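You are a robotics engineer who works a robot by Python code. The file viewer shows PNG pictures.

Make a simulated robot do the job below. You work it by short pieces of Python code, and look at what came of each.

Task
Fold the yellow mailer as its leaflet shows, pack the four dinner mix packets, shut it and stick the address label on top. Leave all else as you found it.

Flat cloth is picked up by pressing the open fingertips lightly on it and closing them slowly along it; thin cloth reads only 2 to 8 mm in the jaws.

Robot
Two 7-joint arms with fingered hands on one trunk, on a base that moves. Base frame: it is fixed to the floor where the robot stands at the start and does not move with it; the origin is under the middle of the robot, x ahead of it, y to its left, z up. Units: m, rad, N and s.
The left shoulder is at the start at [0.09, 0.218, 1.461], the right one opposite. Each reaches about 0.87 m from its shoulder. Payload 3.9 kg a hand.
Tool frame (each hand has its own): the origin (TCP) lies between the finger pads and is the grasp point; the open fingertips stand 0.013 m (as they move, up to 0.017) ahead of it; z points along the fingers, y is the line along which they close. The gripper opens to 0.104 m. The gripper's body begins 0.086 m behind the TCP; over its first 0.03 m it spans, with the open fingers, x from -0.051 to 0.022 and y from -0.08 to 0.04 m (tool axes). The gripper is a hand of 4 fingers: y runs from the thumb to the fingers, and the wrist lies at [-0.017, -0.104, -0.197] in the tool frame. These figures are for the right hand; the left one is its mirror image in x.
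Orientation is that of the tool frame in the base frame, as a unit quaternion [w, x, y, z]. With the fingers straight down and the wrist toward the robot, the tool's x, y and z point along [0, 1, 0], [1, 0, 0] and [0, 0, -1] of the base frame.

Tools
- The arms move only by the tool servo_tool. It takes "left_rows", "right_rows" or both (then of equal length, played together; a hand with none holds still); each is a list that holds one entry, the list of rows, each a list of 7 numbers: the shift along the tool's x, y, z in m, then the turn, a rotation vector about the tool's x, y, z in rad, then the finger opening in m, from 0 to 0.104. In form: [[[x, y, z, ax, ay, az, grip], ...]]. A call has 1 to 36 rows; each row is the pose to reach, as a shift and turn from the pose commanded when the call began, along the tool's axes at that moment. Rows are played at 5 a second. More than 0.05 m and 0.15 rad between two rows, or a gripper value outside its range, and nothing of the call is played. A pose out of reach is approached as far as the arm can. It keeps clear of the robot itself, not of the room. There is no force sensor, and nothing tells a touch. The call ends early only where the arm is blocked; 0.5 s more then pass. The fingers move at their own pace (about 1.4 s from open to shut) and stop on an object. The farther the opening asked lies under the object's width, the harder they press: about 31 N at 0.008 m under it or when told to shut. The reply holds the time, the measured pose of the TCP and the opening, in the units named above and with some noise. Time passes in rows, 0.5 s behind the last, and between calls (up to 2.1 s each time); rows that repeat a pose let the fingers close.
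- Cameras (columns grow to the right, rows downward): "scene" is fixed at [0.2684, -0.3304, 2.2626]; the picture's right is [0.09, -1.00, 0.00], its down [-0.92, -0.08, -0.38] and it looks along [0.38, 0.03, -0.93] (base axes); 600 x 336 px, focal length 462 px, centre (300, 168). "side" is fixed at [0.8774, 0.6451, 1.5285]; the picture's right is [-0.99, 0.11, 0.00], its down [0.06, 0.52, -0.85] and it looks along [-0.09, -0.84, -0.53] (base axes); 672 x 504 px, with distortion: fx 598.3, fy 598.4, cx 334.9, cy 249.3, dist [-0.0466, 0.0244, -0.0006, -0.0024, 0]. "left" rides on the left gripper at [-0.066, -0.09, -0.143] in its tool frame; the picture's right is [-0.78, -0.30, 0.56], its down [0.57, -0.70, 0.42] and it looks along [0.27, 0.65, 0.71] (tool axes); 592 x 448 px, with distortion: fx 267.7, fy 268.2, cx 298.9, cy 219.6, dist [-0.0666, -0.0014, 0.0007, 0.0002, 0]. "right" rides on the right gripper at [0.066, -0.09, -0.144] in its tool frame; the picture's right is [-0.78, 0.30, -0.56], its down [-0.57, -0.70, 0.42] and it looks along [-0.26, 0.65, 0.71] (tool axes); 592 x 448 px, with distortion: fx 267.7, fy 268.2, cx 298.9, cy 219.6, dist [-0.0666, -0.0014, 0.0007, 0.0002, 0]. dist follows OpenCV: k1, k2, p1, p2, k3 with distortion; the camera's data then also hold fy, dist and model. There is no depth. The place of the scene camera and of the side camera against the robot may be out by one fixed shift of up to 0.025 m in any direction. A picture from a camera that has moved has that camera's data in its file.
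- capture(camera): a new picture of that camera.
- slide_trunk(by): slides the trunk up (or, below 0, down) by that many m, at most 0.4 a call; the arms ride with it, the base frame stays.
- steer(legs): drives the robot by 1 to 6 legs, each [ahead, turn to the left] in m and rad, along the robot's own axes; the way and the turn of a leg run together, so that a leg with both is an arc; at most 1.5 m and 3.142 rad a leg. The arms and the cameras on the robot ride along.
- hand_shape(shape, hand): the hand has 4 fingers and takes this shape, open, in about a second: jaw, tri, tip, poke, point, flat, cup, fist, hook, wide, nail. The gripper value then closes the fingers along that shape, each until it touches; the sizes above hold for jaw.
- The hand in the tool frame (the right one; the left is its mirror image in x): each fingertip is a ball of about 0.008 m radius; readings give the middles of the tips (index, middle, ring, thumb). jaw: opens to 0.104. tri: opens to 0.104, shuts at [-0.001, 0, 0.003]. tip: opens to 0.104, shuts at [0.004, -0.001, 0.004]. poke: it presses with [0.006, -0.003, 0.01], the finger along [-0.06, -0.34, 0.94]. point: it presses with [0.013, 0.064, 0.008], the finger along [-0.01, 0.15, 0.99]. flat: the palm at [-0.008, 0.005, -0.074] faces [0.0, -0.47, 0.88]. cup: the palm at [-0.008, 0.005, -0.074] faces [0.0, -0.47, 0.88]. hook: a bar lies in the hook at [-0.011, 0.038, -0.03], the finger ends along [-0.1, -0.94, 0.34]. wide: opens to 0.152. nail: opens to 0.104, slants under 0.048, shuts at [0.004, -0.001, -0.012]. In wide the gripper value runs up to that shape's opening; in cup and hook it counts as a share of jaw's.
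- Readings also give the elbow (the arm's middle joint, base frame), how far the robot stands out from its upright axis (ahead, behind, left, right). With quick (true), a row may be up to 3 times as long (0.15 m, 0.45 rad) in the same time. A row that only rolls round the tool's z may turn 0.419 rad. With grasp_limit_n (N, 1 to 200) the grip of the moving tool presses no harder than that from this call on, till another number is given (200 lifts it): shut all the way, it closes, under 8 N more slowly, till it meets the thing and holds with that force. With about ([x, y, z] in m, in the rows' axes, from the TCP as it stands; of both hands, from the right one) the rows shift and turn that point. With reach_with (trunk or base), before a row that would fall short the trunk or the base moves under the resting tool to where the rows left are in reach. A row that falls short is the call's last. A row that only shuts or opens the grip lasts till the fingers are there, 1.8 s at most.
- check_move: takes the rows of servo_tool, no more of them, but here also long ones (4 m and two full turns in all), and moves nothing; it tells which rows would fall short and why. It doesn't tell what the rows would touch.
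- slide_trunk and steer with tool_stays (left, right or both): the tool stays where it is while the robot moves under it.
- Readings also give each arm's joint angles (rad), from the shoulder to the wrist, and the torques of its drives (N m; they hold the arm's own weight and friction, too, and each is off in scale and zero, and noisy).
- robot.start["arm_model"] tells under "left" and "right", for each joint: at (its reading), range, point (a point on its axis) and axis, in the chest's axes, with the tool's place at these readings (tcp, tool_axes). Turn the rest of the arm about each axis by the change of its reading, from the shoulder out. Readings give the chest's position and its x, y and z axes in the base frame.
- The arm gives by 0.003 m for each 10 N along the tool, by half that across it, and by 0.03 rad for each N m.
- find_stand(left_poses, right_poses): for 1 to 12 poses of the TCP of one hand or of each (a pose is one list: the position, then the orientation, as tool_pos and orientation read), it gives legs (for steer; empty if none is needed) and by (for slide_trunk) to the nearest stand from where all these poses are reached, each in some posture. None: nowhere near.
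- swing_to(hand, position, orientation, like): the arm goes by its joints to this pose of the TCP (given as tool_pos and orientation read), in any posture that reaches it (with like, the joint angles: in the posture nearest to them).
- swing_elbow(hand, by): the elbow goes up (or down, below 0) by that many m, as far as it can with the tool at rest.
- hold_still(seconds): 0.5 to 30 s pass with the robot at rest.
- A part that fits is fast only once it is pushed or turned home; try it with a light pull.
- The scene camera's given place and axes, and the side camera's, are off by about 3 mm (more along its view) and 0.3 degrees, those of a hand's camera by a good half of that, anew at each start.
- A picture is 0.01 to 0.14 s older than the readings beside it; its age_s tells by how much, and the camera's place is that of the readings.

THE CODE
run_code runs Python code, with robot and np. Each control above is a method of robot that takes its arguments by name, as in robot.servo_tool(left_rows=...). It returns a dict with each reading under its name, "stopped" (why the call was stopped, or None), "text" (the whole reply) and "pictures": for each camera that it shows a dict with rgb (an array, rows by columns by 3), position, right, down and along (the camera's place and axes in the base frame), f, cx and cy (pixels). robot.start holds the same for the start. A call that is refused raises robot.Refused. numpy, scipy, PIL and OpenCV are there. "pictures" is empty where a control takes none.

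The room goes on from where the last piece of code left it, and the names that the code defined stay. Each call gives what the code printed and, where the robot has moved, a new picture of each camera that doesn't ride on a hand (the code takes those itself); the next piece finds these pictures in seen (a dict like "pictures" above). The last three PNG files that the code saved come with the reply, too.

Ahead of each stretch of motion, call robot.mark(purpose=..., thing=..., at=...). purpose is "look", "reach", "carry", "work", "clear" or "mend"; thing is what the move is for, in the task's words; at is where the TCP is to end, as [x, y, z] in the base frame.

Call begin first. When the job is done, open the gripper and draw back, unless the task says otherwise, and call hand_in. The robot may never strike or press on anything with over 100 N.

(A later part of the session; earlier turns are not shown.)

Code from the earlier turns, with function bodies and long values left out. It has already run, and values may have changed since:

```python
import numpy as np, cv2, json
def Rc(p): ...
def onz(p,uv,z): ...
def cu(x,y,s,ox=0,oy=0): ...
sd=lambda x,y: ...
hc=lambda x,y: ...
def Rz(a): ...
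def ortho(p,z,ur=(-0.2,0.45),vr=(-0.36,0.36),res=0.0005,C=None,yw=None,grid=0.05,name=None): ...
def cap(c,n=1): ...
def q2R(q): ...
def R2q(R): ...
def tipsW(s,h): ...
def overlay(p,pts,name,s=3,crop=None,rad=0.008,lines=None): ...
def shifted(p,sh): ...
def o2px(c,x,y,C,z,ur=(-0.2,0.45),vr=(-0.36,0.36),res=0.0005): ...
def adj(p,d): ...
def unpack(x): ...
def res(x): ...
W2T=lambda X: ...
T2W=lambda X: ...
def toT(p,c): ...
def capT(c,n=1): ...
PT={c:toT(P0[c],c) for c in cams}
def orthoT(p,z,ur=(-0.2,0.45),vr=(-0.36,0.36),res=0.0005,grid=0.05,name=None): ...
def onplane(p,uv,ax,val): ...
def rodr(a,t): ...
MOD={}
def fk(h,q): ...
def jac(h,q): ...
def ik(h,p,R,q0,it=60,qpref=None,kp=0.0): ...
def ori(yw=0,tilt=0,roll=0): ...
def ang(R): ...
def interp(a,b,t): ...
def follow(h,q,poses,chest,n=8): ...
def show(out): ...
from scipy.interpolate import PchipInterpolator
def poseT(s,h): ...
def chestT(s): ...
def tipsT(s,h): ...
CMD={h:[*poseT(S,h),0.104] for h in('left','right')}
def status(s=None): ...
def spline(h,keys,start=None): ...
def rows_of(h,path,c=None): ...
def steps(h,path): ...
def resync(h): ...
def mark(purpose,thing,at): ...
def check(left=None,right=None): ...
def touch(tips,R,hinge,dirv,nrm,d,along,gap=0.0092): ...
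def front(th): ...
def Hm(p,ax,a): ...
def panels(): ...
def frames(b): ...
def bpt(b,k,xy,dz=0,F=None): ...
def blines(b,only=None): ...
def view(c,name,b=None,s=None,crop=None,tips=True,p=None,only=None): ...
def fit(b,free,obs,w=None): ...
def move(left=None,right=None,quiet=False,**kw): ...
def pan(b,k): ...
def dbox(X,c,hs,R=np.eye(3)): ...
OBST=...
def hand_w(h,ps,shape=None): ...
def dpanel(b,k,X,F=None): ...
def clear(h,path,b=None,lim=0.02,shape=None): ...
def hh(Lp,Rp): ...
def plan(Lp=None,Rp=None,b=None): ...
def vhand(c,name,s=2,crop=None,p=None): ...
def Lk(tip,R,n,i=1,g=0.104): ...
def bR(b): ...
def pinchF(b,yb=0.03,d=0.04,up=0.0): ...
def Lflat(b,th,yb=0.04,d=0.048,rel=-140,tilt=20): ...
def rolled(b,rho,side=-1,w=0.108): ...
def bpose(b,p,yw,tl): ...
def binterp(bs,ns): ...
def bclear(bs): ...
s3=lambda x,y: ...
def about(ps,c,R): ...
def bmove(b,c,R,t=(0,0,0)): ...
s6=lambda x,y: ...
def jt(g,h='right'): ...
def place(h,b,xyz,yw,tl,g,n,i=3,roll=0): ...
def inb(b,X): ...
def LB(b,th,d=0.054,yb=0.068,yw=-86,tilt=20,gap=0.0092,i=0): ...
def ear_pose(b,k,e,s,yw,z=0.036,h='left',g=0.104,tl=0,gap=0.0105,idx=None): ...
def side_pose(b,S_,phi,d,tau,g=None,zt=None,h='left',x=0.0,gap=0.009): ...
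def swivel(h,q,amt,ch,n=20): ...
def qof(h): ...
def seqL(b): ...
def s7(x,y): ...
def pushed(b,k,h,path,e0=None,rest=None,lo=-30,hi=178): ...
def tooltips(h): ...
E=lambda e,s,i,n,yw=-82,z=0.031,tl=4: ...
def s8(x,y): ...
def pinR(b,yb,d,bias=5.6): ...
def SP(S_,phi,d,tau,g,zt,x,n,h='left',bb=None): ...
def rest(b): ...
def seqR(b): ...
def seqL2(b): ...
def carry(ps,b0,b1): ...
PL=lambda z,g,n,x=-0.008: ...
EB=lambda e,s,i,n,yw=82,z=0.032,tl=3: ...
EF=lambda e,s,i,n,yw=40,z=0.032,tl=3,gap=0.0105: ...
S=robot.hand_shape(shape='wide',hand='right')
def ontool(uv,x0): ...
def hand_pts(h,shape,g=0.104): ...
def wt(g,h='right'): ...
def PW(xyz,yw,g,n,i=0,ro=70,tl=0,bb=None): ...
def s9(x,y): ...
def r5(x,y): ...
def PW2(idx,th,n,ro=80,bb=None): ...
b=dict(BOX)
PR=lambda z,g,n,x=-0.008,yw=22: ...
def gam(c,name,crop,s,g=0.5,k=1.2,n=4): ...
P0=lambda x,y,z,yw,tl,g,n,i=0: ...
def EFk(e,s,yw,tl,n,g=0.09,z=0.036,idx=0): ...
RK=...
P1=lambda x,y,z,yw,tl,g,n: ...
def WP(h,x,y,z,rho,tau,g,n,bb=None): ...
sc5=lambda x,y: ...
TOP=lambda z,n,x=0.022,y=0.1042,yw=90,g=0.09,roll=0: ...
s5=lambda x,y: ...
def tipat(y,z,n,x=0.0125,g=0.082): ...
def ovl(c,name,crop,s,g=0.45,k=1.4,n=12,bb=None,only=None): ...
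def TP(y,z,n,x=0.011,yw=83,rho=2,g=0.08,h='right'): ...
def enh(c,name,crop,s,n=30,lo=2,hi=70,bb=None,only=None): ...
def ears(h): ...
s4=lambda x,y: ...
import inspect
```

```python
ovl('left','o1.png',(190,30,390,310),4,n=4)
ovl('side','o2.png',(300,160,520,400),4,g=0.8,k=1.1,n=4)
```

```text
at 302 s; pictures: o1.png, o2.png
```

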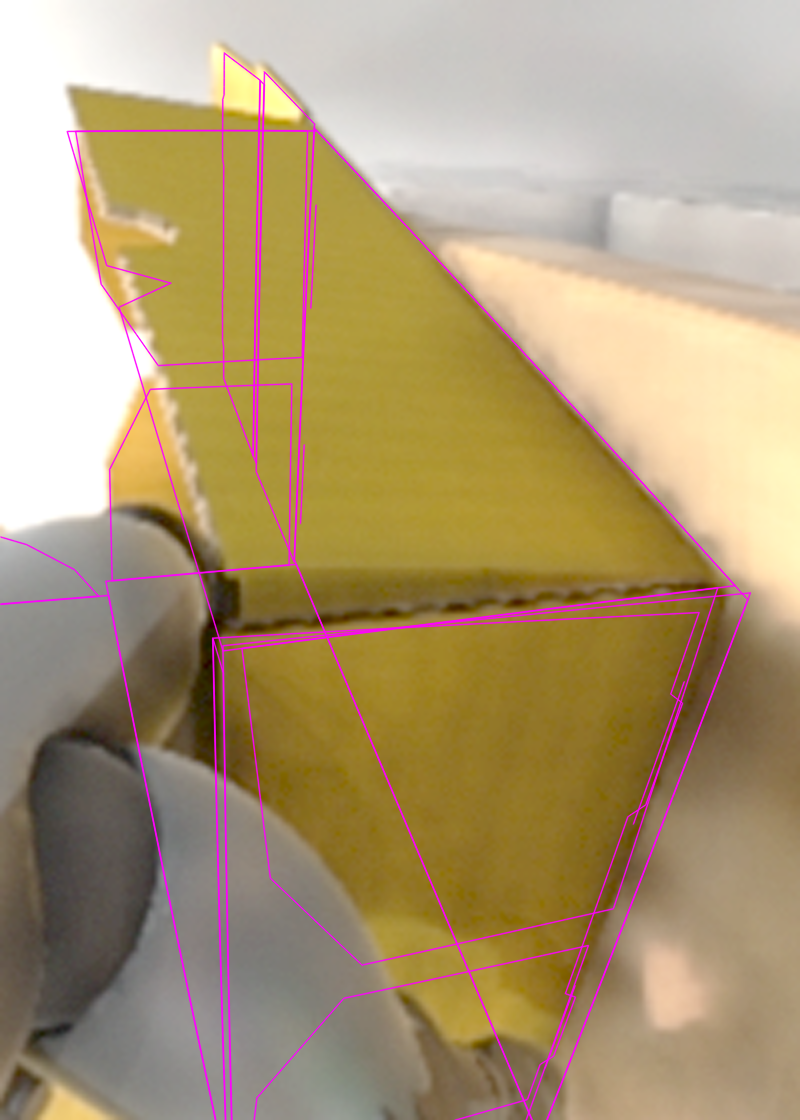

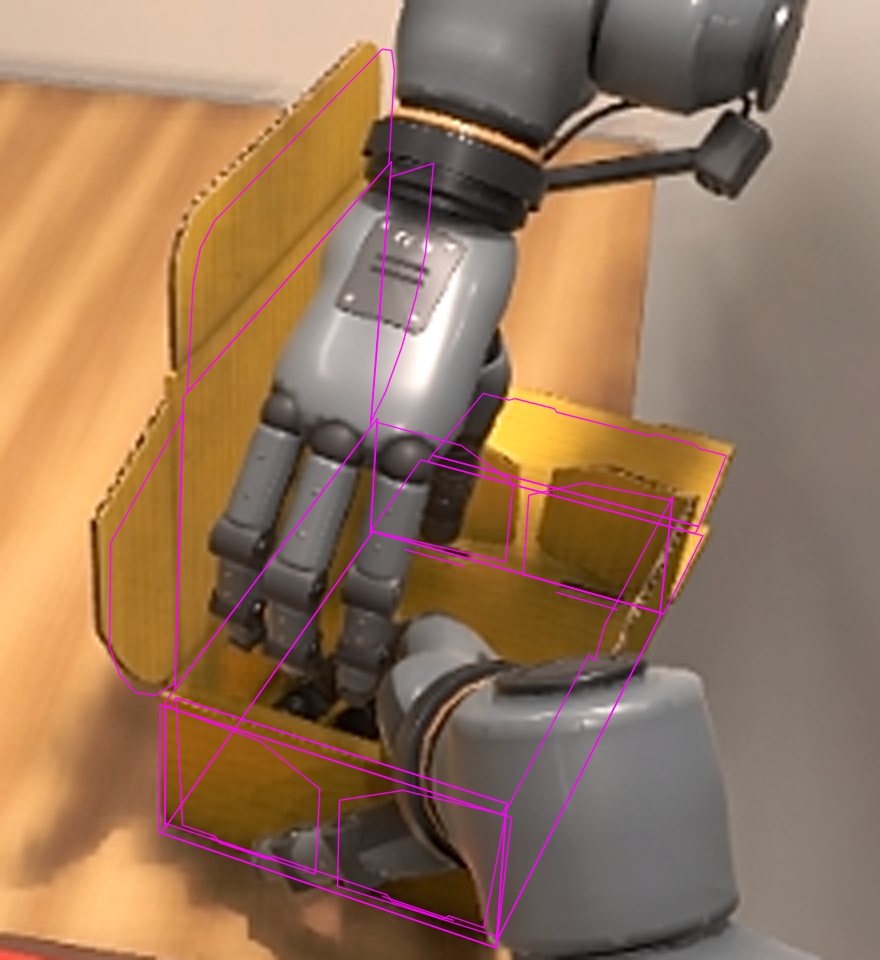

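```python
p,R,g=CMD['left'][:3]
Lp=spline('left',[(p+np.array([0,0,0.004]),R,0.056,4)])
plan(Lp,None,b)
mark('clear','mailer left side wall',Lp[-1][0])
r=move(Lp,None)
gam('right','o1.png',(170,200,330,340),6,g=0.7,k=1.3,n=8)
gam('left','o2.png',(190,30,390,310),3,n=4)
```

```text
left n 4 steps [0.001 0.   ]
  err 0.000 ymin 0.43 marg 0.88
  q [ 0.82  0.86 -1.57  1.63 -0.54 -0.02  0.5 ] err 0.000 elb [-0.27  0.72  0.34] wr [-0.1   0.47  0.18] ymin 0.43 marg 0.88 j4
every row is in reach
left 
  left near: table 9mm(itip@0), base 6mm(itip@0), F -1mm(imcp@0), eFL 7mm(palm@0), eBL 9mm(ttip@0), SL 4mm(palm@0), rL 4mm(palm@0), IL 4mm(palm@0)
  hand-hand (np.float64(0.004), 'palm', 'id', 3)
t 304.2 stopped None chest [-0.529  0.318  0.462]
left jaw [-0.0058  0.3335  0.0294] [-105.7   -1.4   46.2] w 0.0554 dev [ 0.1 -0.2 -0.6] [-0.  -0.2 -0.1] elb [-0.27  0.73  0.33] q [0.812, 0.859, -1.562, 1.632, -0.539, -0.017, 0.497]
   tips [[-0.0193, 0.3003, 0.018], [-0.0057, 0.2974, 0.034], [0.0063, 0.2918, 0.0527], [0.007, 0.3684, 0.0293]]
right wide [-0.0247  0.2895  0.1033] [73.3  0.2 -2.4] w 0.0783 dev [-0.5 -0.5 -0.1] [ 0.1  0.1 -0.1] elb [-0.22 -0.09  0.43] q [1.082, 1.061, -1.489, 2.03, 1.162, -0.564, 0.04]
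   tips [[-0.022, 0.338, 0.0997], [0.0002, 0.3317, 0.1], [0.0209, 0.3244, 0.1043], [-0.0382, 0.2431, 0.1002]]
at 304 s; pictures: scene, side, o1.png, o2.png
```

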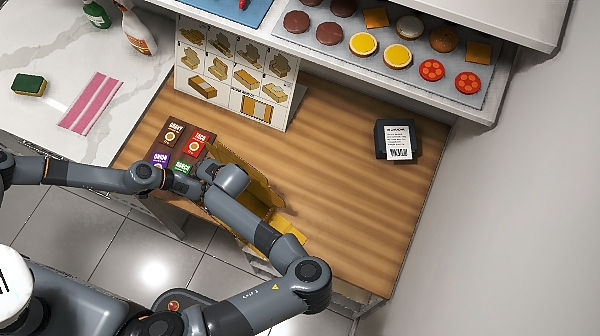

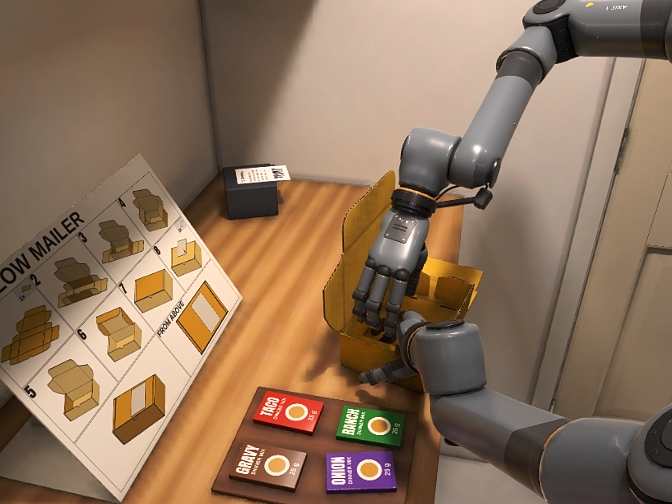

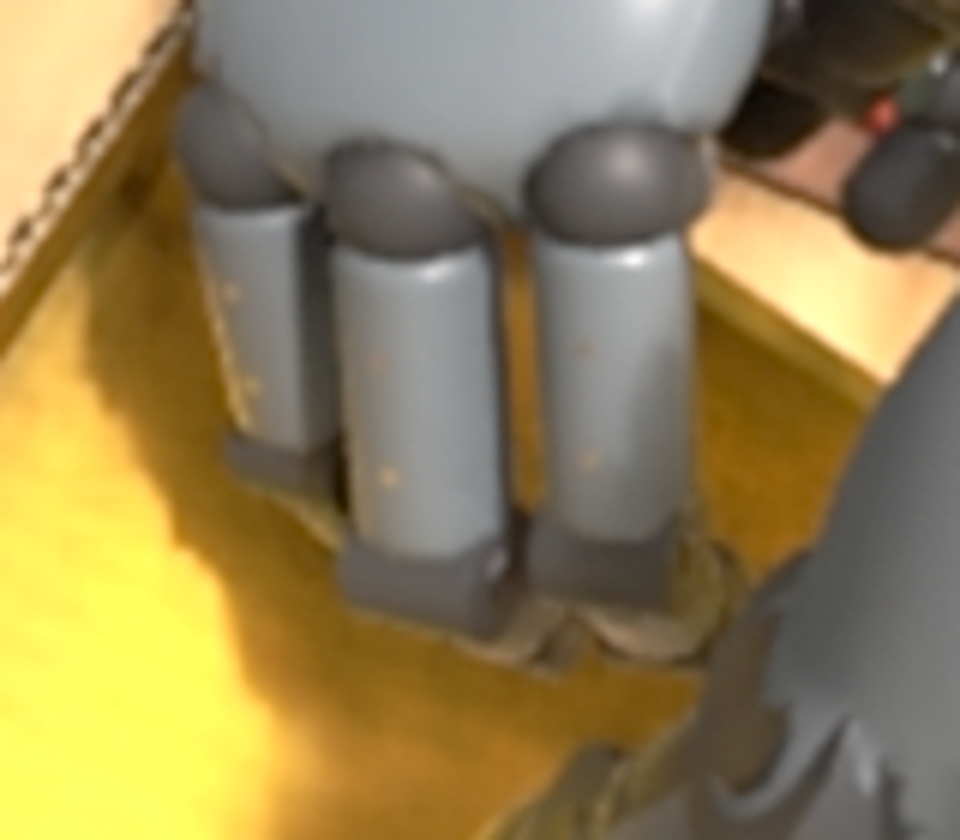

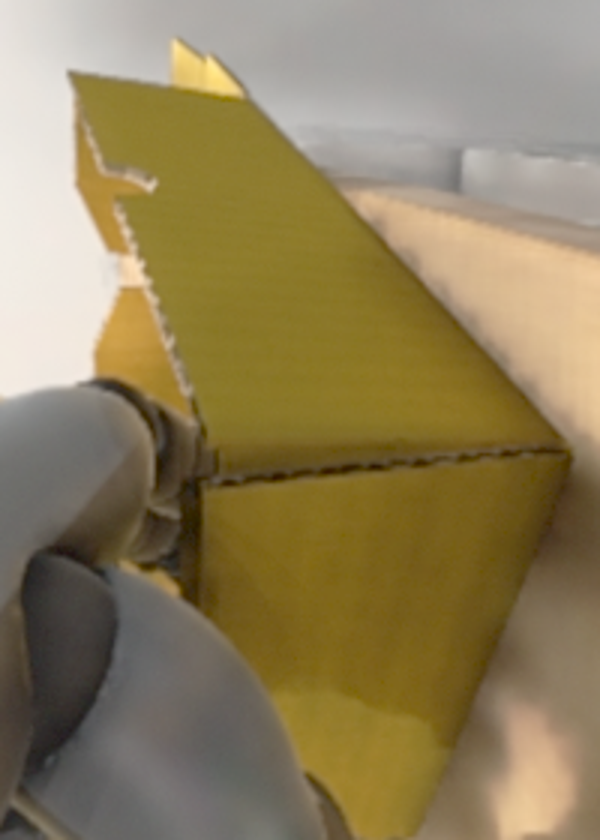

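```python
gam('side','o1.png',(300,160,520,400),4,g=0.8,k=1.1,n=4)
gam('left','o2.png',(190,30,390,310),4,n=4)
gam('scene','o3.png',(190,130,330,270),6,g=0.8,k=1.1,n=4)
```

```text
at 304 s; pictures: o1.png, o2.png, o3.png
```

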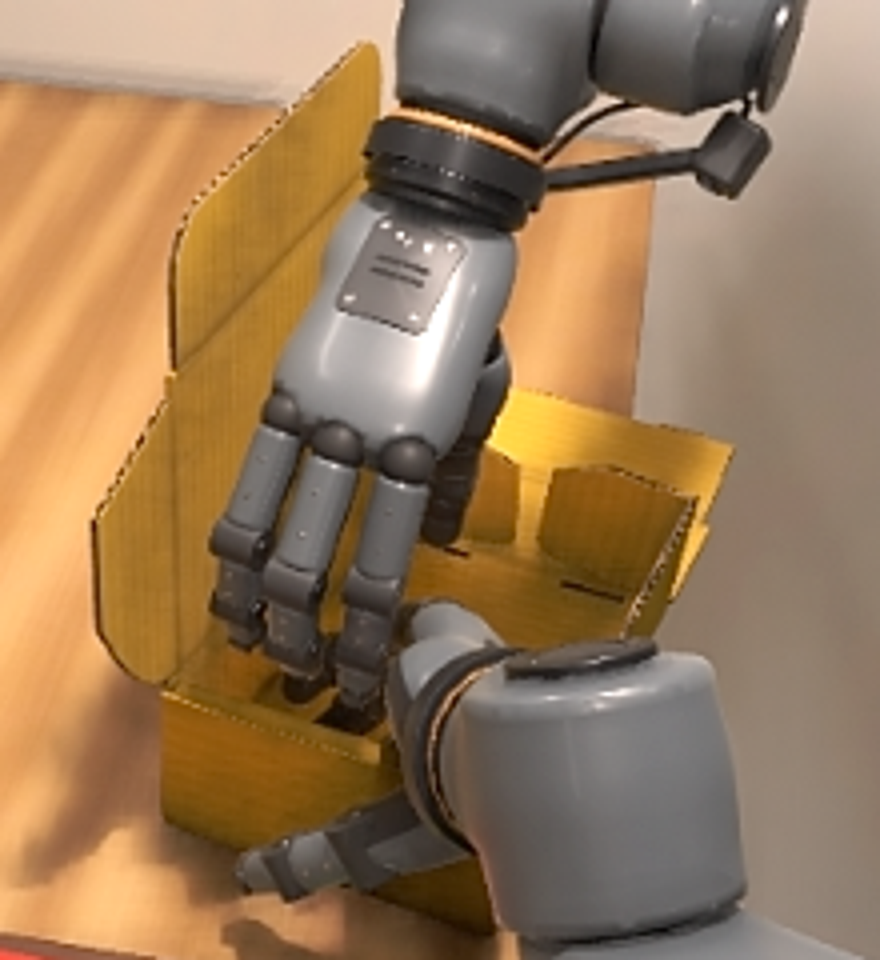

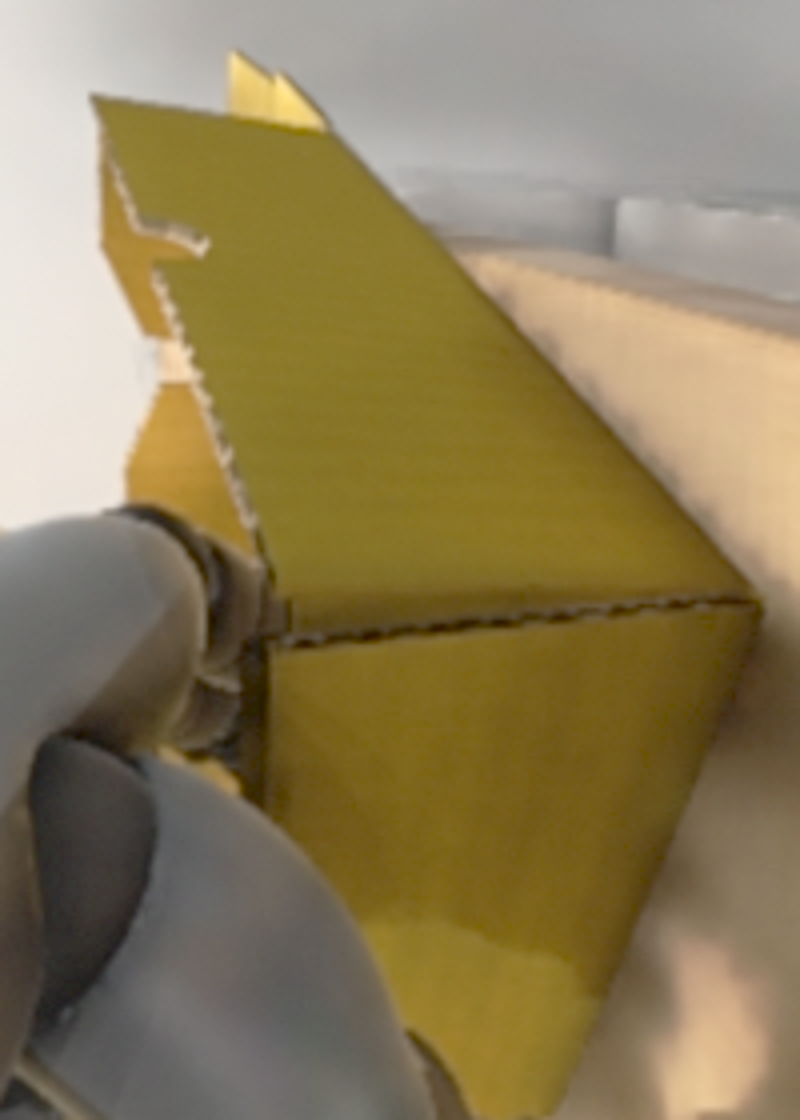

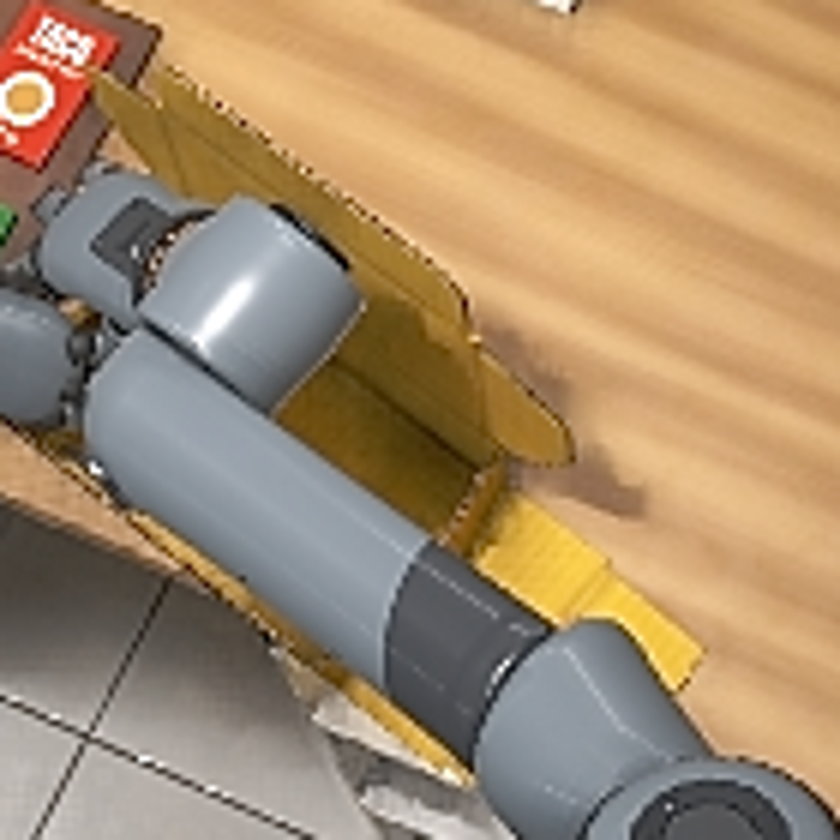

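```python
s4b=lambda x,y: cu(x,y,4,300,160); l4=lambda x,y: cu(x,y,4,190,30); sc6=lambda x,y: cu(x,y,6,190,130)
obs=[('side','SL',(0.0675,0.108),s4b(162,815)),('side','SL',(0.0675,0.171),s4b(162,692)),('side','SL',(-0.0675,0.108),s4b(494,935)),
('side','IR',(-0.0605,-0.2385),s4b(735,447)),('side','SR',(-0.0675,-0.171),s4b(710,525)),('side','F',(-0.129,-0.105),s4b(697,497)),
('side','lid',(0.258,0.097),s4b(168,378)),
('left','SL',(-0.0675,0.108),l4(764,602)),('left','SL',(-0.0675,0.171),l4(270,645)),('left','F',(-0.129,-0.105),l4(92,95)),('left','IR',(-0.0605,-0.2385),l4(232,50)),('left','SR',(-0.0675,-0.171),l4(280,72)),
('scene','IR',(0.0605,-0.2385),sc6(707,652)),('scene','SR',(0.0675,-0.171),sc6(612,562)),('scene','lid',(0.258,-0.097),sc6(478,340))]
fit(b,['x','y','yaw','F','B','SR'],obs)
print(OBST)
for k,xy in [('IR',(-0.0605,-0.2385)),('IR',(0.0605,-0.2385)),('SR',(-0.0675,-0.171)),('base',(-0.0665,-0.108)),('base',(0.0665,-0.108)),('base',(-0.0665,0.108))]: print(k,xy,bpt(b,k,xy).round(3))
```

```text
{'x': -0.039, 'y': 0.2327, 'yaw': -14.3, 'F': 84.2, 'B': 87.8, 'SR': 0.2} res [1.  0.4 0.4 0.8 1.2 0.6 0.6 2.5 3.7 2.7 0.7 1.6 0.7 1.  0.6]
{'table': ((0.195, 0.6, -0.02), (0.305, 0.9, 0.02)), 'wall': ((0, -0.4, 0), (2, 0.1, 2)), 'printer': ((0.365, -0.14, 0.037), (0.053, 0.056, 0.037), array([[ 0.90630779, -0.42261826,  0.        ],
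       [ 0.42261826,  0.90630779,  0.        ],
       [ 0.        ,  0.        ,  1.        ]])), 'leaflet': (array([0.32461892, 0.39      , 0.14500925]), (0.003, 0.2, 0.16), array([[ 0.90630779,  0.        ,  0.42261826],
       [ 0.        ,  1.        ,  0.        ],
       [-0.42261826,  0.        ,  0.90630779]])), 'board': ((0.04, 0.49, 0.008), (0.115, 0.09, 0.009)), 'shelf': ((0.35, 0.4, 0.58), (0.17, 0.8, 0.03))}
IR (-0.0605, -0.2385) [-0.157  0.017  0.002]
IR (0.0605, -0.2385) [-0.039 -0.013  0.002]
SR (-0.0675, -0.171) [-0.147  0.084  0.002]
base (-0.0665, -0.108) [-0.13   0.144  0.002]
base (0.0665, -0.108) [-0.001  0.112  0.002]
base (-0.0665, 0.108) [-0.077  0.354  0.002]
at 304 s; pictures: none, as the robot has not moved
```

```python
b['SR']=0
print(chestT(S))
for yw in (55,65,75,90):
  for x in (-0.04,-0.048):
    ps=P1(x,-0.226,-0.016,yw,62,0.104,1)
    print(yw,x,[inb(b,ps[0]+ps[1]@t).round(3).tolist() for t in jt(0.104,'right')])
    clear('right',[ps[:3]],b)
```

```text
(array([-0.52886264,  0.31774575,  0.4625    ]), array([[ 9.99222844e-01, -3.81893579e-02,  1.27069378e-04],
       [ 3.81893579e-02,  9.99222844e-01, -6.20755444e-05],
       [-1.00000000e-04,  0.00000000e+00,  1.00000000e+00]]))
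55 -0.04 [[-0.059, -0.213, -0.016], [-0.04, -0.226, -0.016], [-0.022, -0.243, -0.014], [-0.083, -0.268, -0.121]]
  right near: table 3mm(rtip@0), IR -3mm(md@0)
55 -0.048 [[-0.067, -0.213, -0.016], [-0.048, -0.226, -0.016], [-0.03, -0.243, -0.014], [-0.091, -0.268, -0.121]]
  right near: table 10mm(rtip@0), IR -3mm(md@0)
65 -0.04 [[-0.061, -0.216, -0.016], [-0.04, -0.226, -0.016], [-0.02, -0.239, -0.014], [-0.075, -0.275, -0.121]]
  right near: table -1mm(rtip@0), IR -2mm(md@0)
65 -0.048 [[-0.069, -0.216, -0.016], [-0.048, -0.226, -0.016], [-0.028, -0.239, -0.014], [-0.083, -0.275, -0.121]]
  right near: table 7mm(rtip@0), IR -2mm(md@0)
75 -0.04 [[-0.062, -0.22, -0.016], [-0.04, -0.226, -0.016], [-0.018, -0.236, -0.014], [-0.066, -0.28, -0.121]]
  right near: table -4mm(rtip@0), IR -3mm(md@0)
75 -0.048 [[-0.07, -0.22, -0.016], [-0.048, -0.226, -0.016], [-0.026, -0.236, -0.014], [-0.074, -0.28, -0.121]]
  right near: table 4mm(rtip@0), IR -1mm(md@0)
90 -0.04 [[-0.063, -0.226, -0.016], [-0.04, -0.226, -0.016], [-0.016, -0.23, -0.014], [-0.051, -0.285, -0.121]]
  right near: table -7mm(rtip@0), IR -2mm(md@0)
90 -0.048 [[-0.071, -0.226, -0.016], [-0.048, -0.226, -0.016], [-0.024, -0.23, -0.014], [-0.059, -0.285, -0.121]]
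  right near: table 1mm(rtip@0), IR -2mm(md@0)
at 304 s; pictures: none, as the robot has not moved
```

```python
def SD(k,x,yw,n,bb=None):
    (p,R,g,_),b_=SP(*k,x,n,h='right',bb=bb); q=p+R@jt(g,'right')[1]
    R2=Rz(np.radians(yw-90))@R
    return (q-R2@jt(g,'right')[1],R2,g,n),b_
xs=[-0.046,-0.045,-0.040,-0.030,-0.018,-0.008,0,0,0,0,0,0,0]
yws=[62,62,66,74,82,88,90,90,90,90,90,90,90]
qq=np.array(S['right_joint angles'])
KS=[SD(k,x,yw,2) for k,x,yw in zip(RK,xs,yws)]
o=follow('right',qq,[k[0][:2] for k in KS],chestT(S),8); show(o)
for k,rk in zip(KS,RK):
    print(rk,[inb(b,k[0][0]+k[0][1]@t).round(3).tolist() for t in jt(k[0][2],'right')[[1,3]]],round(k[0][2],3),ang(k[0][1])); clear('right',[k[0][:3]],k[1],lim=0.012)
```

```text
q [ 0.09  0.68 -1.36  0.6   0.67  1.72  0.21] err 0.000 elb [-0.41 -0.06  0.22] wr [-0.3  -0.16 -0.1 ] ymin -0.17 marg 0.29 j6
  q [ 0.03  0.9  -1.29  0.95  0.64  1.59  0.15] err 0.000 elb [-0.43 -0.11  0.26] wr [-0.3  -0.17 -0.06] ymin -0.17 marg 0.41 j6
  q [ 0.02  1.07 -1.26  1.2   0.6   1.51  0.16] err 0.000 elb [-0.43 -0.14  0.3 ] wr [-0.28 -0.17 -0.02] ymin -0.17 marg 0.50 j6
  q [ 0.09  1.17 -1.27  1.33  0.52  1.46  0.23] err 0.000 elb [-0.41 -0.16  0.33] wr [-0.24 -0.16  0.02] ymin -0.17 marg 0.55 j6
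  q [ 0.21  1.19 -1.29  1.37  0.43  1.41  0.34] err 0.000 elb [-0.39 -0.16  0.33] wr [-0.18 -0.14  0.05] ymin -0.17 marg 0.60 j6
  q [ 0.31  1.18 -1.31  1.4   0.36  1.32  0.43] err 0.000 elb [-0.36 -0.15  0.34] wr [-0.14 -0.11  0.07] ymin -0.16 marg 0.69 j6
  q [ 0.38  1.2  -1.33  1.45  0.31  1.19  0.48] err 0.000 elb [-0.35 -0.15  0.35] wr [-0.12 -0.09  0.1 ] ymin -0.15 marg 0.82 j6
  q [ 0.42  1.27 -1.34  1.58  0.25  0.96  0.53] err 0.000 elb [-0.35 -0.16  0.37] wr [-0.11 -0.07  0.13] ymin -0.16 marg 0.94 j4
  q [ 0.51  1.33 -1.39  1.69  0.14  0.71  0.65] err 0.000 elb [-0.34 -0.16  0.39] wr [-0.1  -0.04  0.16] ymin -0.16 marg 0.82 j4
  q [ 0.77  1.38 -1.61  1.79 -0.11  0.44  0.96] err 0.000 elb [-0.31 -0.16  0.43] wr [-0.09 -0.    0.21] ymin -0.16 marg 0.73 j4
  q [ 1.22  1.31 -2.05  1.79 -0.42  0.3   1.43] err 0.000 elb [-0.26 -0.13  0.47] wr [-0.08  0.04  0.24] ymin -0.16 marg 0.52 j3
  q [ 1.34  1.26 -2.17  1.78 -0.48  0.27  1.54] err 0.000 elb [-0.24 -0.12  0.49] wr [-0.08  0.05  0.24] ymin -0.13 marg 0.39 j3
  q [ 1.4   1.22 -2.25  1.77 -0.51  0.26  1.61] err 0.000 elb [-0.23 -0.11  0.49] wr [-0.08  0.06  0.24] ymin -0.12 marg 0.32 j3
(-10, 0, 0.05, 66, 0.104, None) [[-0.046, -0.224, -0.028], [-0.08, -0.264, -0.136]] 0.104 [47.7 66.   0. ]
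  right near: table 5mm(rtip@0), IR -4mm(rtip@0)
(5, 2, 0.05, 66, 0.104, None) [[-0.045, -0.227, 0.005], [-0.079, -0.268, -0.103]] 0.104 [47.7 66.   0. ]
  right near: table 7mm(rtip@0), IR -2mm(md@0)
(25, 6, 0.05, 66, 0.104, None) [[-0.04, -0.218, 0.049], [-0.071, -0.261, -0.059]] 0.104 [51.7 66.  -0. ]
  right near: IR -5mm(itip@0)
(48, 9, 0.05, 66, 0.104, None) [[-0.03, -0.189, 0.091], [-0.055, -0.235, -0.018]] 0.104 [59.7 66.   0. ]
  right near: IR -6mm(itip@0)
(70, 10, 0.05, 65, 0.104, None) [[-0.018, -0.149, 0.115], [-0.036, -0.2, 0.007]] 0.104 [67.7 65.  -0. ]
  right near: table 7mm(ttip@0), IR -3mm(itip@0)
(89, 14, 0.052, 62, 0.1, None) [[-0.008, -0.106, 0.124], [-0.021, -0.162, 0.023]] 0.1 [73.7 62.   0. ]
  right near: IR -1mm(itip@0)
(91, 38, 0.051, 56, 0.092, None) [[0.0, -0.08, 0.116], [-0.011, -0.142, 0.028]] 0.092 [75.7 56.   0. ]
  right near: IR -0mm(mtip@0)
(91, 64, 0.049, 46, 0.078, None) [[-0.0, -0.063, 0.099], [-0.011, -0.13, 0.033]] 0.078 [75.7 46.  -0. ]
  right near: IR -0mm(itip@0)
(90, 92, 0.047, None, None, 0.034) [[-0.0, -0.056, 0.077], [-0.011, -0.118, 0.038]] 0.057 [75.7 33.8  0. ]
  right near: eFR 2mm(ttip@0), eBR 10mm(ttip@0), SR 1mm(ttip@0), IR -0mm(itip@0)
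(90, 120, 0.046, None, None, 0.034) [[-0.0, -0.058, 0.053], [-0.011, -0.118, 0.038]] 0.045 [75.7 16.   0. ]
  right near: eFR 1mm(ttip@0), eBR 10mm(ttip@0), SR 0mm(ttip@0), IR -0mm(mtip@0)
(92, 146, 0.043, None, None, 0.033) [[-0.0, -0.07, 0.035], [-0.011, -0.116, 0.037]] 0.03 [75.7 -0.6 -0. ]
  right near: eFR -0mm(ttip@0), eBR 9mm(ttip@0), SR -0mm(ttip@0), rR 11mm(td@0), IR -0mm(itip@0)
(91, 163, 0.043, None, None, 0.028) [[-0.0, -0.08, 0.027], [-0.011, -0.116, 0.032]] 0.02 [75.7 -5.1  0. ]
  right near: eFR 0mm(ttip@0), eBR 9mm(ttip@0), SR -0mm(ttip@0), IR -0mm(itip@0)
(90, 178, 0.043, None, None, 0.024) [[0.0, -0.092, 0.022], [-0.011, -0.117, 0.027]] 0.01 [75.7 -7.9 -0. ]
  right near: base 11mm(itip@0), eFR 1mm(ttip@0), eBR 8mm(rtip@0), SR -0mm(ttip@0), IR -0mm(mtip@0)
at 304 s; pictures: none, as the robot has not moved
```

```python
k0=SD(RK[0],-0.046,62,3)[0]
Rp=spline('right',[P1(-0.005,0.03,0.112,85,6,0.085,3),P1(-0.03,-0.09,0.125,78,24,0.1,4),P1(-0.07,-0.215,0.11,68,46,0.104,5),P1(-0.076,-0.266,0.04,62,62,0.104,4),P1(-0.060,-0.268,-0.020,62,66,0.104,3),P1(-0.046,-0.226,-0.026,62,66,0.104,3)])
p,R,g=CMD['left'][:3]
Lk=[(p,R,g,2),WP('left',0.0,0.104,0.065,38,-2,0.056,3),place('left',b,(-0.004,0.062,0.098),-68,10,0.07,5,1,roll=0),place('left',b,(-0.004,0.03,0.088),-28,0,0.09,5,1),PL(0.03,0.082,3),PL(0.006,0.074,3)]
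Lp=spline('left',Lk)
print(len(Lp),len(Rp)); print([ang(x[1]).round(0).tolist() for x in Lp])
plan(Lp,Rp,b)
```

```text
21 22
[[-106.0, -1.0, 46.0], [-106.0, -1.0, 46.0], [-105.0, -2.0, 45.0], [-104.0, -2.0, 42.0], [-103.0, -2.0, 38.0], [-101.0, 0.0, 32.0], [-98.0, 4.0, 23.0], [-93.0, 7.0, 13.0], [-88.0, 9.0, 5.0], [-82.0, 10.0, 0.0], [-76.0, 9.0, -1.0], [-66.0, 7.0, -2.0], [-57.0, 4.0, -1.0], [-48.0, 2.0, -0.0], [-42.0, -0.0, 0.0], [-38.0, -1.0, 0.0], [-36.0, -2.0, 0.0], [-34.0, -3.0, -0.0], [-34.0, -3.0, -0.0], [-34.0, -3.0, -0.0], [-34.0, -3.0, -0.0]]
left n 22 steps [0.025 0.194]
  err 0.000 ymin 0.32 marg 0.43
  q [ 1.27  0.59 -1.98  1.86  0.28 -0.78  1.65] err 0.000 elb [-0.18  0.63  0.4 ] wr [-0.15  0.34  0.21] ymin 0.32 marg 0.58 j3
right n 22 steps [0.034 0.096]
  err 0.000 ymin -0.20 marg 0.03
  q [-0.03  0.55 -0.03  0.54  2.67 -1.71 -2.42] err 0.000 elb [-0.42 -0.05  0.21] wr [-0.3  -0.16 -0.09] ymin -0.16 marg 0.19 j5
every row is in reach
left 
  left near: table -2mm(itip@20), base -5mm(mtip@20), F 4mm(tp@20), eFL 10mm(palm@0), SL 8mm(palm@0), rL 7mm(imcp@0), IL 7mm(imcp@0)
  right near: table 6mm(rtip@21), IR 8mm(md@21)
  hand-hand (np.float64(-0.002), 'rp', 'itip', 1)
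at 304 s; pictures: scene, side
```

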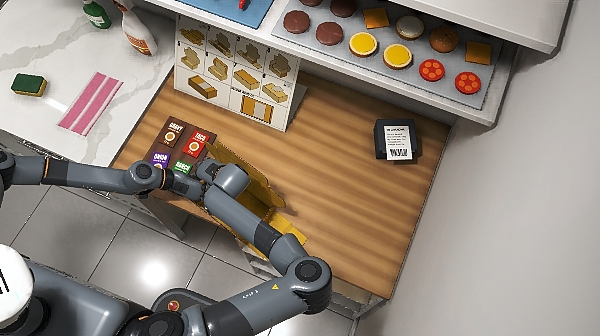

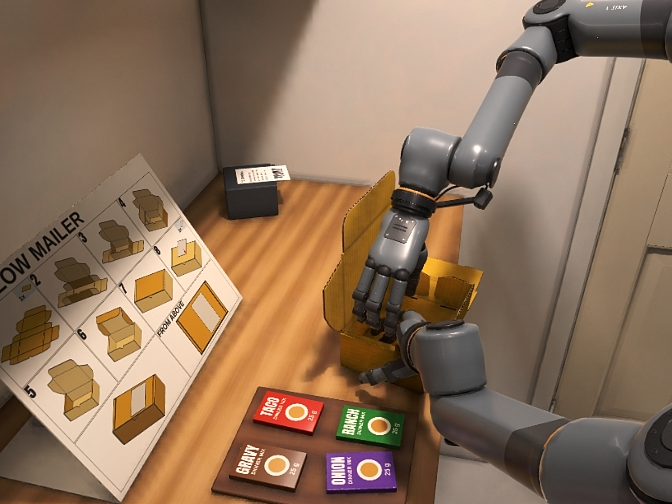

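```python
o=follow('right',np.array(S['right_joint angles']),[x[:2] for x in Rp],chestT(S),4); show(o)
r_=robot.check_move(right_rows=[rows_of('right',Rp)]); print(r_['text'][:1500]); print([k for k in r_])
print(MOD['right']['rg'])
```

```text
q [ 1.07  1.12 -1.49  2.07  1.17 -0.54  0.02] err 0.000 elb [-0.23 -0.1   0.43] wr [-0.05  0.17  0.3 ] ymin -0.10 marg 0.44 j4
  q [ 1.03  1.24 -1.49  2.15  1.21 -0.46 -0.03] err 0.000 elb [-0.26 -0.13  0.44] wr [-0.07  0.13  0.3 ] ymin -0.13 marg 0.36 j4
  q [ 0.99  1.37 -1.5   2.22  1.3  -0.37 -0.12] err 0.000 elb [-0.28 -0.15  0.46] wr [-0.09  0.1   0.3 ] ymin -0.15 marg 0.29 j4
  q [ 0.97  1.48 -1.52  2.27  1.45 -0.27 -0.29] err 0.000 elb [-0.31 -0.16  0.47] wr [-0.11  0.06  0.29] ymin -0.16 marg 0.24 j4
  q [ 0.88  1.6  -1.44  2.29  1.9  -0.2  -0.75] err 0.000 elb [-0.34 -0.17  0.49] wr [-0.13  0.02  0.27] ymin -0.17 marg 0.22 j4
  q [ 0.49  1.66 -1.04  2.23  2.5  -0.28 -1.36] err 0.000 elb [-0.38 -0.18  0.48] wr [-0.16 -0.02  0.26] ymin -0.18 marg 0.28 j4
  q [ 0.03  1.66 -0.6   2.15  2.82 -0.39 -1.73] err 0.000 elb [-0.41 -0.19  0.47] wr [-0.19 -0.06  0.24] ymin -0.19 marg 0.04 j5
  q [-0.41  1.54 -0.18  2.1   2.81 -0.51 -1.81] err 0.000 elb [-0.46 -0.19  0.45] wr [-0.21 -0.09  0.22] ymin -0.19 marg 0.05 j5
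  q [-0.61  1.41 -0.02  2.04  2.83 -0.63 -1.91] err 0.000 elb [-0.5  -0.19  0.43] wr [-0.24 -0.11  0.2 ] ymin -0.19 marg 0.03 j5
  q [-0.7   1.28  0.06  1.97  2.83 -0.75 -1.99] err 0.000 elb [-0.53 -0.18  0.4 ] wr [-0.27 -0.14  0.18] ymin -0.18 marg 0.04 j5
  q [-0.74  1.16  0.09  1.89  2.83 -0.87 -2.05] err 0.000 elb [-0.56 -0.16  0.38] wr [-0.29 -0.16  0.16] ymin -0.18 marg 0.04 j5
  q [-0.73  1.06  0.09  1.8   2.83 -0.98 -2.1 ] err 0.000 elb [-0.57 -0.15  0.36] wr [-0.31 -0.17  0.13] ymin -0.18 marg 0.03 j5
  q [-0.69  0.97  0.08  1.68  2.83 -1.09 -2.14] err 0.000 elb [-0.57 -0.14  0.34] wr [-0.32 -0.18  0.1 ] ymin -0.18 marg 0.03 j5
  q [-0.62  0.87  0.06  1.52  2.83 -1.22 -2.2 ] err 0.000 elb [-0.57 -0.12  0.31] wr [-0.33 -0.19  0.06] ymin -0.19 marg 0.03 j5
  q [-0.53  0.79  0.04  1.35  2.83 -1.35 -2.24] err 0.000 elb [-0.56 -0.11  0.28] wr [-0.34 -0.2   0.02] ymin -0.20 marg 0.04 j5
  q [-0.44  0.72  0.02  1.17  2.81 -1.46 -2.28] err 0.000 elb [-0.54 -0.09  0.26] wr [-0.35 -0.2  -0.01] ymin -0.20 marg 0.06 j5
  q [-0.33  0.67  0.01  0.97  2.77 -1.57 -2.31] err 0.000 elb [-0.51 -0.08  0.24] wr [-0.34 -0.2  -0.04] ymin -0.20 marg 0.10 j5
  q [-0.16  0.61  0.01  0.68  2.7  -1.71 -2.36] err 0.000 elb [-0.46 -0.07  0.23] wr [-0.33 -0.2  -0.07] ymin -0.20 marg 0.16 j5
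  q [ 0.03  0.58  0.05  0.36  2.6  -1.86 -2.42] err 0.000 elb [-0.41 -0.06  0.22] wr [-0.33 -0.2  -0.09] ymin -0.20 marg 0.15 j6
  q [ 0.05  0.56  0.04  0.35  2.59 -1.84 -2.43] err 0.000 elb [-0.4  -0.06  0.22] wr [-0.32 -0.19 -0.09] ymin -0.20 marg 0.17 j6
  q [-0.01  0.55  0.    0.49  2.64 -1.75 -2.41] err 0.000 elb [-0.42 -0.05  0.22] wr [-0.31 -0.17 -0.09] ymin -0.19 marg 0.23 j5
  q [-0.03  0.54 -0.01  0.55  2.65 -1.71 -2.41] err 0.000 elb [-0.42 -0.05  0.21] wr [-0.3  -0.16 -0.09] ymin -0.17 marg 0.22 j5
every row is in reach
right fingertips at the last pose, as now bent (base frame): [[0.502, -0.229, 0.864], [0.512, -0.249, 0.864], [0.52, -0.271, 0.865], [0.472, -0.258, 0.778]]
['stopped', 'text', 'every row is in reach', 'right fingertips at the last pose, as now bent (base frame)', 'pictures']
[[-1.15192  2.96706]
 [-0.40143  2.56563]
 [-2.56563  2.56563]
 [ 0.03491  2.51327]
 [-2.86234  2.86234]
 [-2.00713  2.00713]
 [-3.00197  3.00197]]
at 304 s; pictures: scene, side
```

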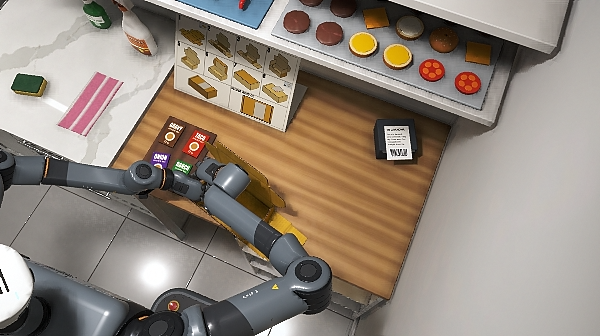

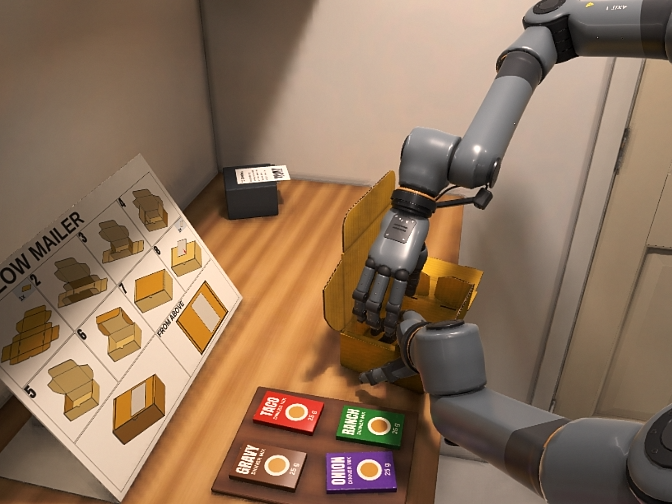

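```python
cp,cR=chestT(S)
def FK(h,q):
    p,R,_,_=fk(h,np.array(q,float)); return cR@p+cp,cR@R
q0=np.array(S['right_joint angles'])
def IKq(h,ps,qs): 
    q,e=ik(h,cR.T@(ps[0]-cp),cR.T@ps[1],qs,80); return q
qv=IKq('right',P1(-0.07,-0.20,0.125,70,52,0.104,1),[0.3,1.35,-1.35,1.7,0.8,0.9,0.1]); print(qv.round(2))
for t in np.linspace(0,1,9):
    q=q0+(qv-q0)*t; p,R=FK('right',q); print(q.round(2),inb(b,p+R@jt(0.1,'right')[1]).round(3),inb(b,p+R@jt(0.1,'right')[3]).round(3),ang(R))
```

```text
[ 0.08  1.61 -1.4   1.87  0.69  1.2   0.02]
[ 1.08  1.06 -1.49  2.03  1.16 -0.56  0.04] [0.013 0.117 0.099] [-0.003  0.002  0.101] [73.5  0.1 -2.5]
[ 0.96  1.13 -1.48  2.01  1.1  -0.34  0.04] [0.028 0.098 0.088] [ 0.004 -0.015  0.073] [69.1  8.8 -1.3]
[ 0.83  1.2  -1.47  1.99  1.05 -0.12  0.04] [0.039 0.069 0.08 ] [ 0.007 -0.039  0.049] [65.  16.7 -0.5]
[ 0.71  1.27 -1.46  1.97  0.99  0.1   0.03] [0.043 0.031 0.075] [ 0.006 -0.07   0.03 ] [61.5 23.8 -0.2]
[ 0.58  1.33 -1.45  1.95  0.93  0.32  0.03] [ 0.038 -0.012  0.073] [-0.002 -0.106  0.017] [58.8 30.3 -0.2]
[ 0.46  1.4  -1.44  1.93  0.87  0.54  0.03] [ 0.023 -0.059  0.077] [-0.018 -0.146  0.011] [57.  36.3 -0.4]
[ 0.33  1.47 -1.43  1.91  0.81  0.76  0.03] [-0.001 -0.107  0.086] [-0.041 -0.187  0.011] [56.  41.8 -0.6]
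[ 0.2   1.54 -1.42  1.89  0.75  0.98  0.03] [-0.033 -0.155  0.101] [-0.071 -0.228  0.018] [55.7 47.  -0.6]
[ 0.08  1.61 -1.4   1.87  0.69  1.2   0.02] [-0.07  -0.201  0.123] [-0.106 -0.267  0.034] [55.7 52.  -0. ]
at 304 s; pictures: none, as the robot has not moved
```

```python
def wpath(h,q0,keys,tip=3):
    """keys: (tip xyz in T, wrist joints j5..j7, grip, n): arm joints follow the tip position"""
    g0=CMD[h][2]; p,R=FK(h,q0); ks=[np.r_[p+R@jt(g0,h)[tip],q0[4:],g0]]+[np.r_[k[0],k[1],k[2]] for k in keys]
    t=np.cumsum([0]+[k[3] for k in keys]); f=PchipInterpolator(np.r_[-1,t],np.vstack([ks[0]]+ks)); q=np.array(q0,float); out=[]; Q=[]
    for y in f(np.arange(1,t[-1]+1)):
        q[4:]=y[3:6]
        def tp(q): p,R=FK(h,q); return p+R@jt(y[6],h)[tip]
        for i in range(20):
            J=np.array([(tp(q+1e-5*np.eye(7)[k])-tp(q))/1e-5 for k in range(4)]).T; q[:4]+=np.linalg.pinv(J)@(y[:3]-tp(q))
        out.append(FK(h,q)+(float(y[6]),)); Q.append(q.copy())
    return out,np.array(Q)
bT=lambda x,y,z,bb=None:np.array([(bb or b)['x'],(bb or b)['y'],0])+Rz(np.radians((bb or b)['yaw']))@np.array([x,y,z])
Ra,Q=wpath('right',q0,[(bT(-0.012,-0.10,0.095),(1.1,-0.2,0.03),0.085,5),(bT(-0.05,-0.20,0.075),(0.95,0.4,0.03),0.1,5),(bT(-0.095,-0.275,0.02),(0.75,1.0,0.05),0.104,5)])
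for ps,q in zip(Ra,Q): print(q.round(2),inb(b,ps[0]+ps[1]@jt(ps[2],'right')[1]).round(3),ang(ps[1]))
clear('right',Ra,b)
```

```text
[ 1.08  1.09 -1.5   2.05  1.16 -0.54  0.04] [0.013 0.098 0.1  ] [73.1  0.7 -2.5]
[ 1.07  1.17 -1.52  2.09  1.15 -0.48  0.04] [0.013 0.078 0.101] [72.1  2.1 -2.6]
[ 1.05  1.27 -1.55  2.14  1.13 -0.39  0.03] [0.015 0.05  0.103] [70.3  4.2 -2.6]
[ 1.02  1.37 -1.58  2.19  1.12 -0.3   0.03] [0.016 0.021 0.106] [68.1  6.5 -2.5]
[ 1.    1.46 -1.62  2.22  1.1  -0.2   0.03] [ 0.016 -0.003  0.109] [65.9  9.  -2.3]
[ 0.98  1.53 -1.65  2.24  1.08 -0.1   0.03] [ 0.014 -0.024  0.111] [63.9 11.7 -2. ]
[ 0.94  1.6  -1.68  2.26  1.05  0.02  0.03] [ 0.011 -0.044  0.115] [61.9 15.  -1.6]
[ 0.91  1.66 -1.72  2.26  1.02  0.15  0.03] [ 0.007 -0.064  0.118] [60.  18.5 -1.2]
[ 0.87  1.71 -1.76  2.26  0.98  0.28  0.03] [ 0.001 -0.084  0.121] [58.2 22.  -0.7]
[ 0.83  1.74 -1.8   2.24  0.95  0.4   0.03] [-0.005 -0.103  0.122] [56.8 25.2 -0.3]
[ 0.79  1.76 -1.84  2.21  0.91  0.52  0.03] [-0.012 -0.122  0.12 ] [55.7 28.1  0.2]
[ 0.76  1.76 -1.87  2.16  0.88  0.64  0.03] [-0.021 -0.14   0.116] [55.2 30.9  0.7]
[ 0.72  1.74 -1.91  2.1   0.84  0.76  0.04] [-0.031 -0.157  0.11 ] [55.3 33.5  1.2]
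[ 0.69  1.71 -1.94  2.02  0.79  0.88  0.04] [-0.042 -0.173  0.102] [56.1 36.   1.6]
[ 0.65  1.66 -1.96  1.93  0.75  1.    0.05] [-0.055 -0.187  0.092] [57.7 38.5  2.1]
  right near:
at 304 s; pictures: none, as the robot has not moved
```

```python
ks=[Ra[2]+(2,),Ra[5]+(3,),Ra[9]+(4,),P1(-0.052,-0.19,0.112,66,44,0.104,4),P1(-0.076,-0.264,0.045,62,61,0.104,4),P1(-0.060,-0.268,-0.020,62,66,0.104,3),P1(-0.046,-0.226,-0.026,62,66,0.104,3)]
Rp=spline('right',ks)
o=follow('right',q0,[x[:2] for x in Rp],chestT(S),4); show(o[::2])
def probe(h,path,q,d):
    ex=[]
    for a in np.arange(1,9)*d:
        qq=q.copy(); qq[6]+=a; ex.append(FK(h,qq)+(path[-1][2],))
    print(robot.check_move(**{h+'_rows':[rows_of(h,path+ex)]})['text'].split('fingertips at')[0][:600])
probe('right',Rp,o[-1]['q'],-0.2)
probe('right',Rp,o[-1]['q'],0.2)
```

```text
q [ 1.05  1.14 -1.49  2.08  1.15 -0.52  0.03] err 0.000 elb [-0.24 -0.11  0.43] wr [-0.06  0.16  0.3 ] ymin -0.11 marg 0.43 j4
  q [ 0.94  1.36 -1.48  2.19  1.14 -0.34 -0.01] err 0.000 elb [-0.29 -0.15  0.45] wr [-0.09  0.09  0.29] ymin -0.15 marg 0.33 j4
  q [ 0.87  1.53 -1.51  2.25  1.18 -0.15 -0.08] err 0.000 elb [-0.33 -0.17  0.47] wr [-0.12  0.03  0.28] ymin -0.17 marg 0.26 j4
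  q [ 1.14  1.65 -1.95  2.27  1.18  0.16 -0.1 ] err 0.000 elb [-0.34 -0.17  0.51] wr [-0.15 -0.02  0.26] ymin -0.17 marg 0.24 j4
  q [ 1.09  1.73 -2.08  2.24  1.02  0.43 -0.03] err 0.000 elb [-0.37 -0.18  0.52] wr [-0.19 -0.06  0.23] ymin -0.18 marg 0.27 j4
  q [ 0.97  1.75 -2.15  2.17  0.96  0.76 -0.07] err 0.000 elb [-0.38 -0.18  0.51] wr [-0.24 -0.11  0.19] ymin -0.18 marg 0.35 j4
  q [ 0.83  1.65 -2.21  2.01  0.96  1.12 -0.14] err 0.000 elb [-0.37 -0.18  0.48] wr [-0.29 -0.14  0.14] ymin -0.18 marg 0.36 j3
  q [ 0.65  1.44 -2.2   1.73  1.01  1.48 -0.18] err 0.000 elb [-0.36 -0.18  0.42] wr [-0.33 -0.18  0.07] ymin -0.18 marg 0.36 j3
  q [ 0.47  1.19 -2.15  1.37  1.09  1.75 -0.15] err 0.000 elb [-0.35 -0.15  0.35] wr [-0.35 -0.2  -0.  ] ymin -0.20 marg 0.26 j6
  q [ 0.32  0.87 -2.09  0.86  1.2   1.9   0.01] err 0.000 elb [-0.37 -0.1   0.27] wr [-0.34 -0.2  -0.07] ymin -0.20 marg 0.11 j6
  q [ 0.27  0.7  -2.07  0.59  1.27  1.92  0.13] err 0.000 elb [-0.38 -0.06  0.23] wr [-0.32 -0.19 -0.09] ymin -0.20 marg 0.09 j6
  q [ 0.33  0.73 -2.07  0.72  1.25  1.86  0.06] err 0.000 elb [-0.36 -0.07  0.24] wr [-0.3  -0.16 -0.09] ymin -0.17 marg 0.15 j6
every row is in reach
right 
every row is in reach
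right
at 304 s; pictures: scene, side
```

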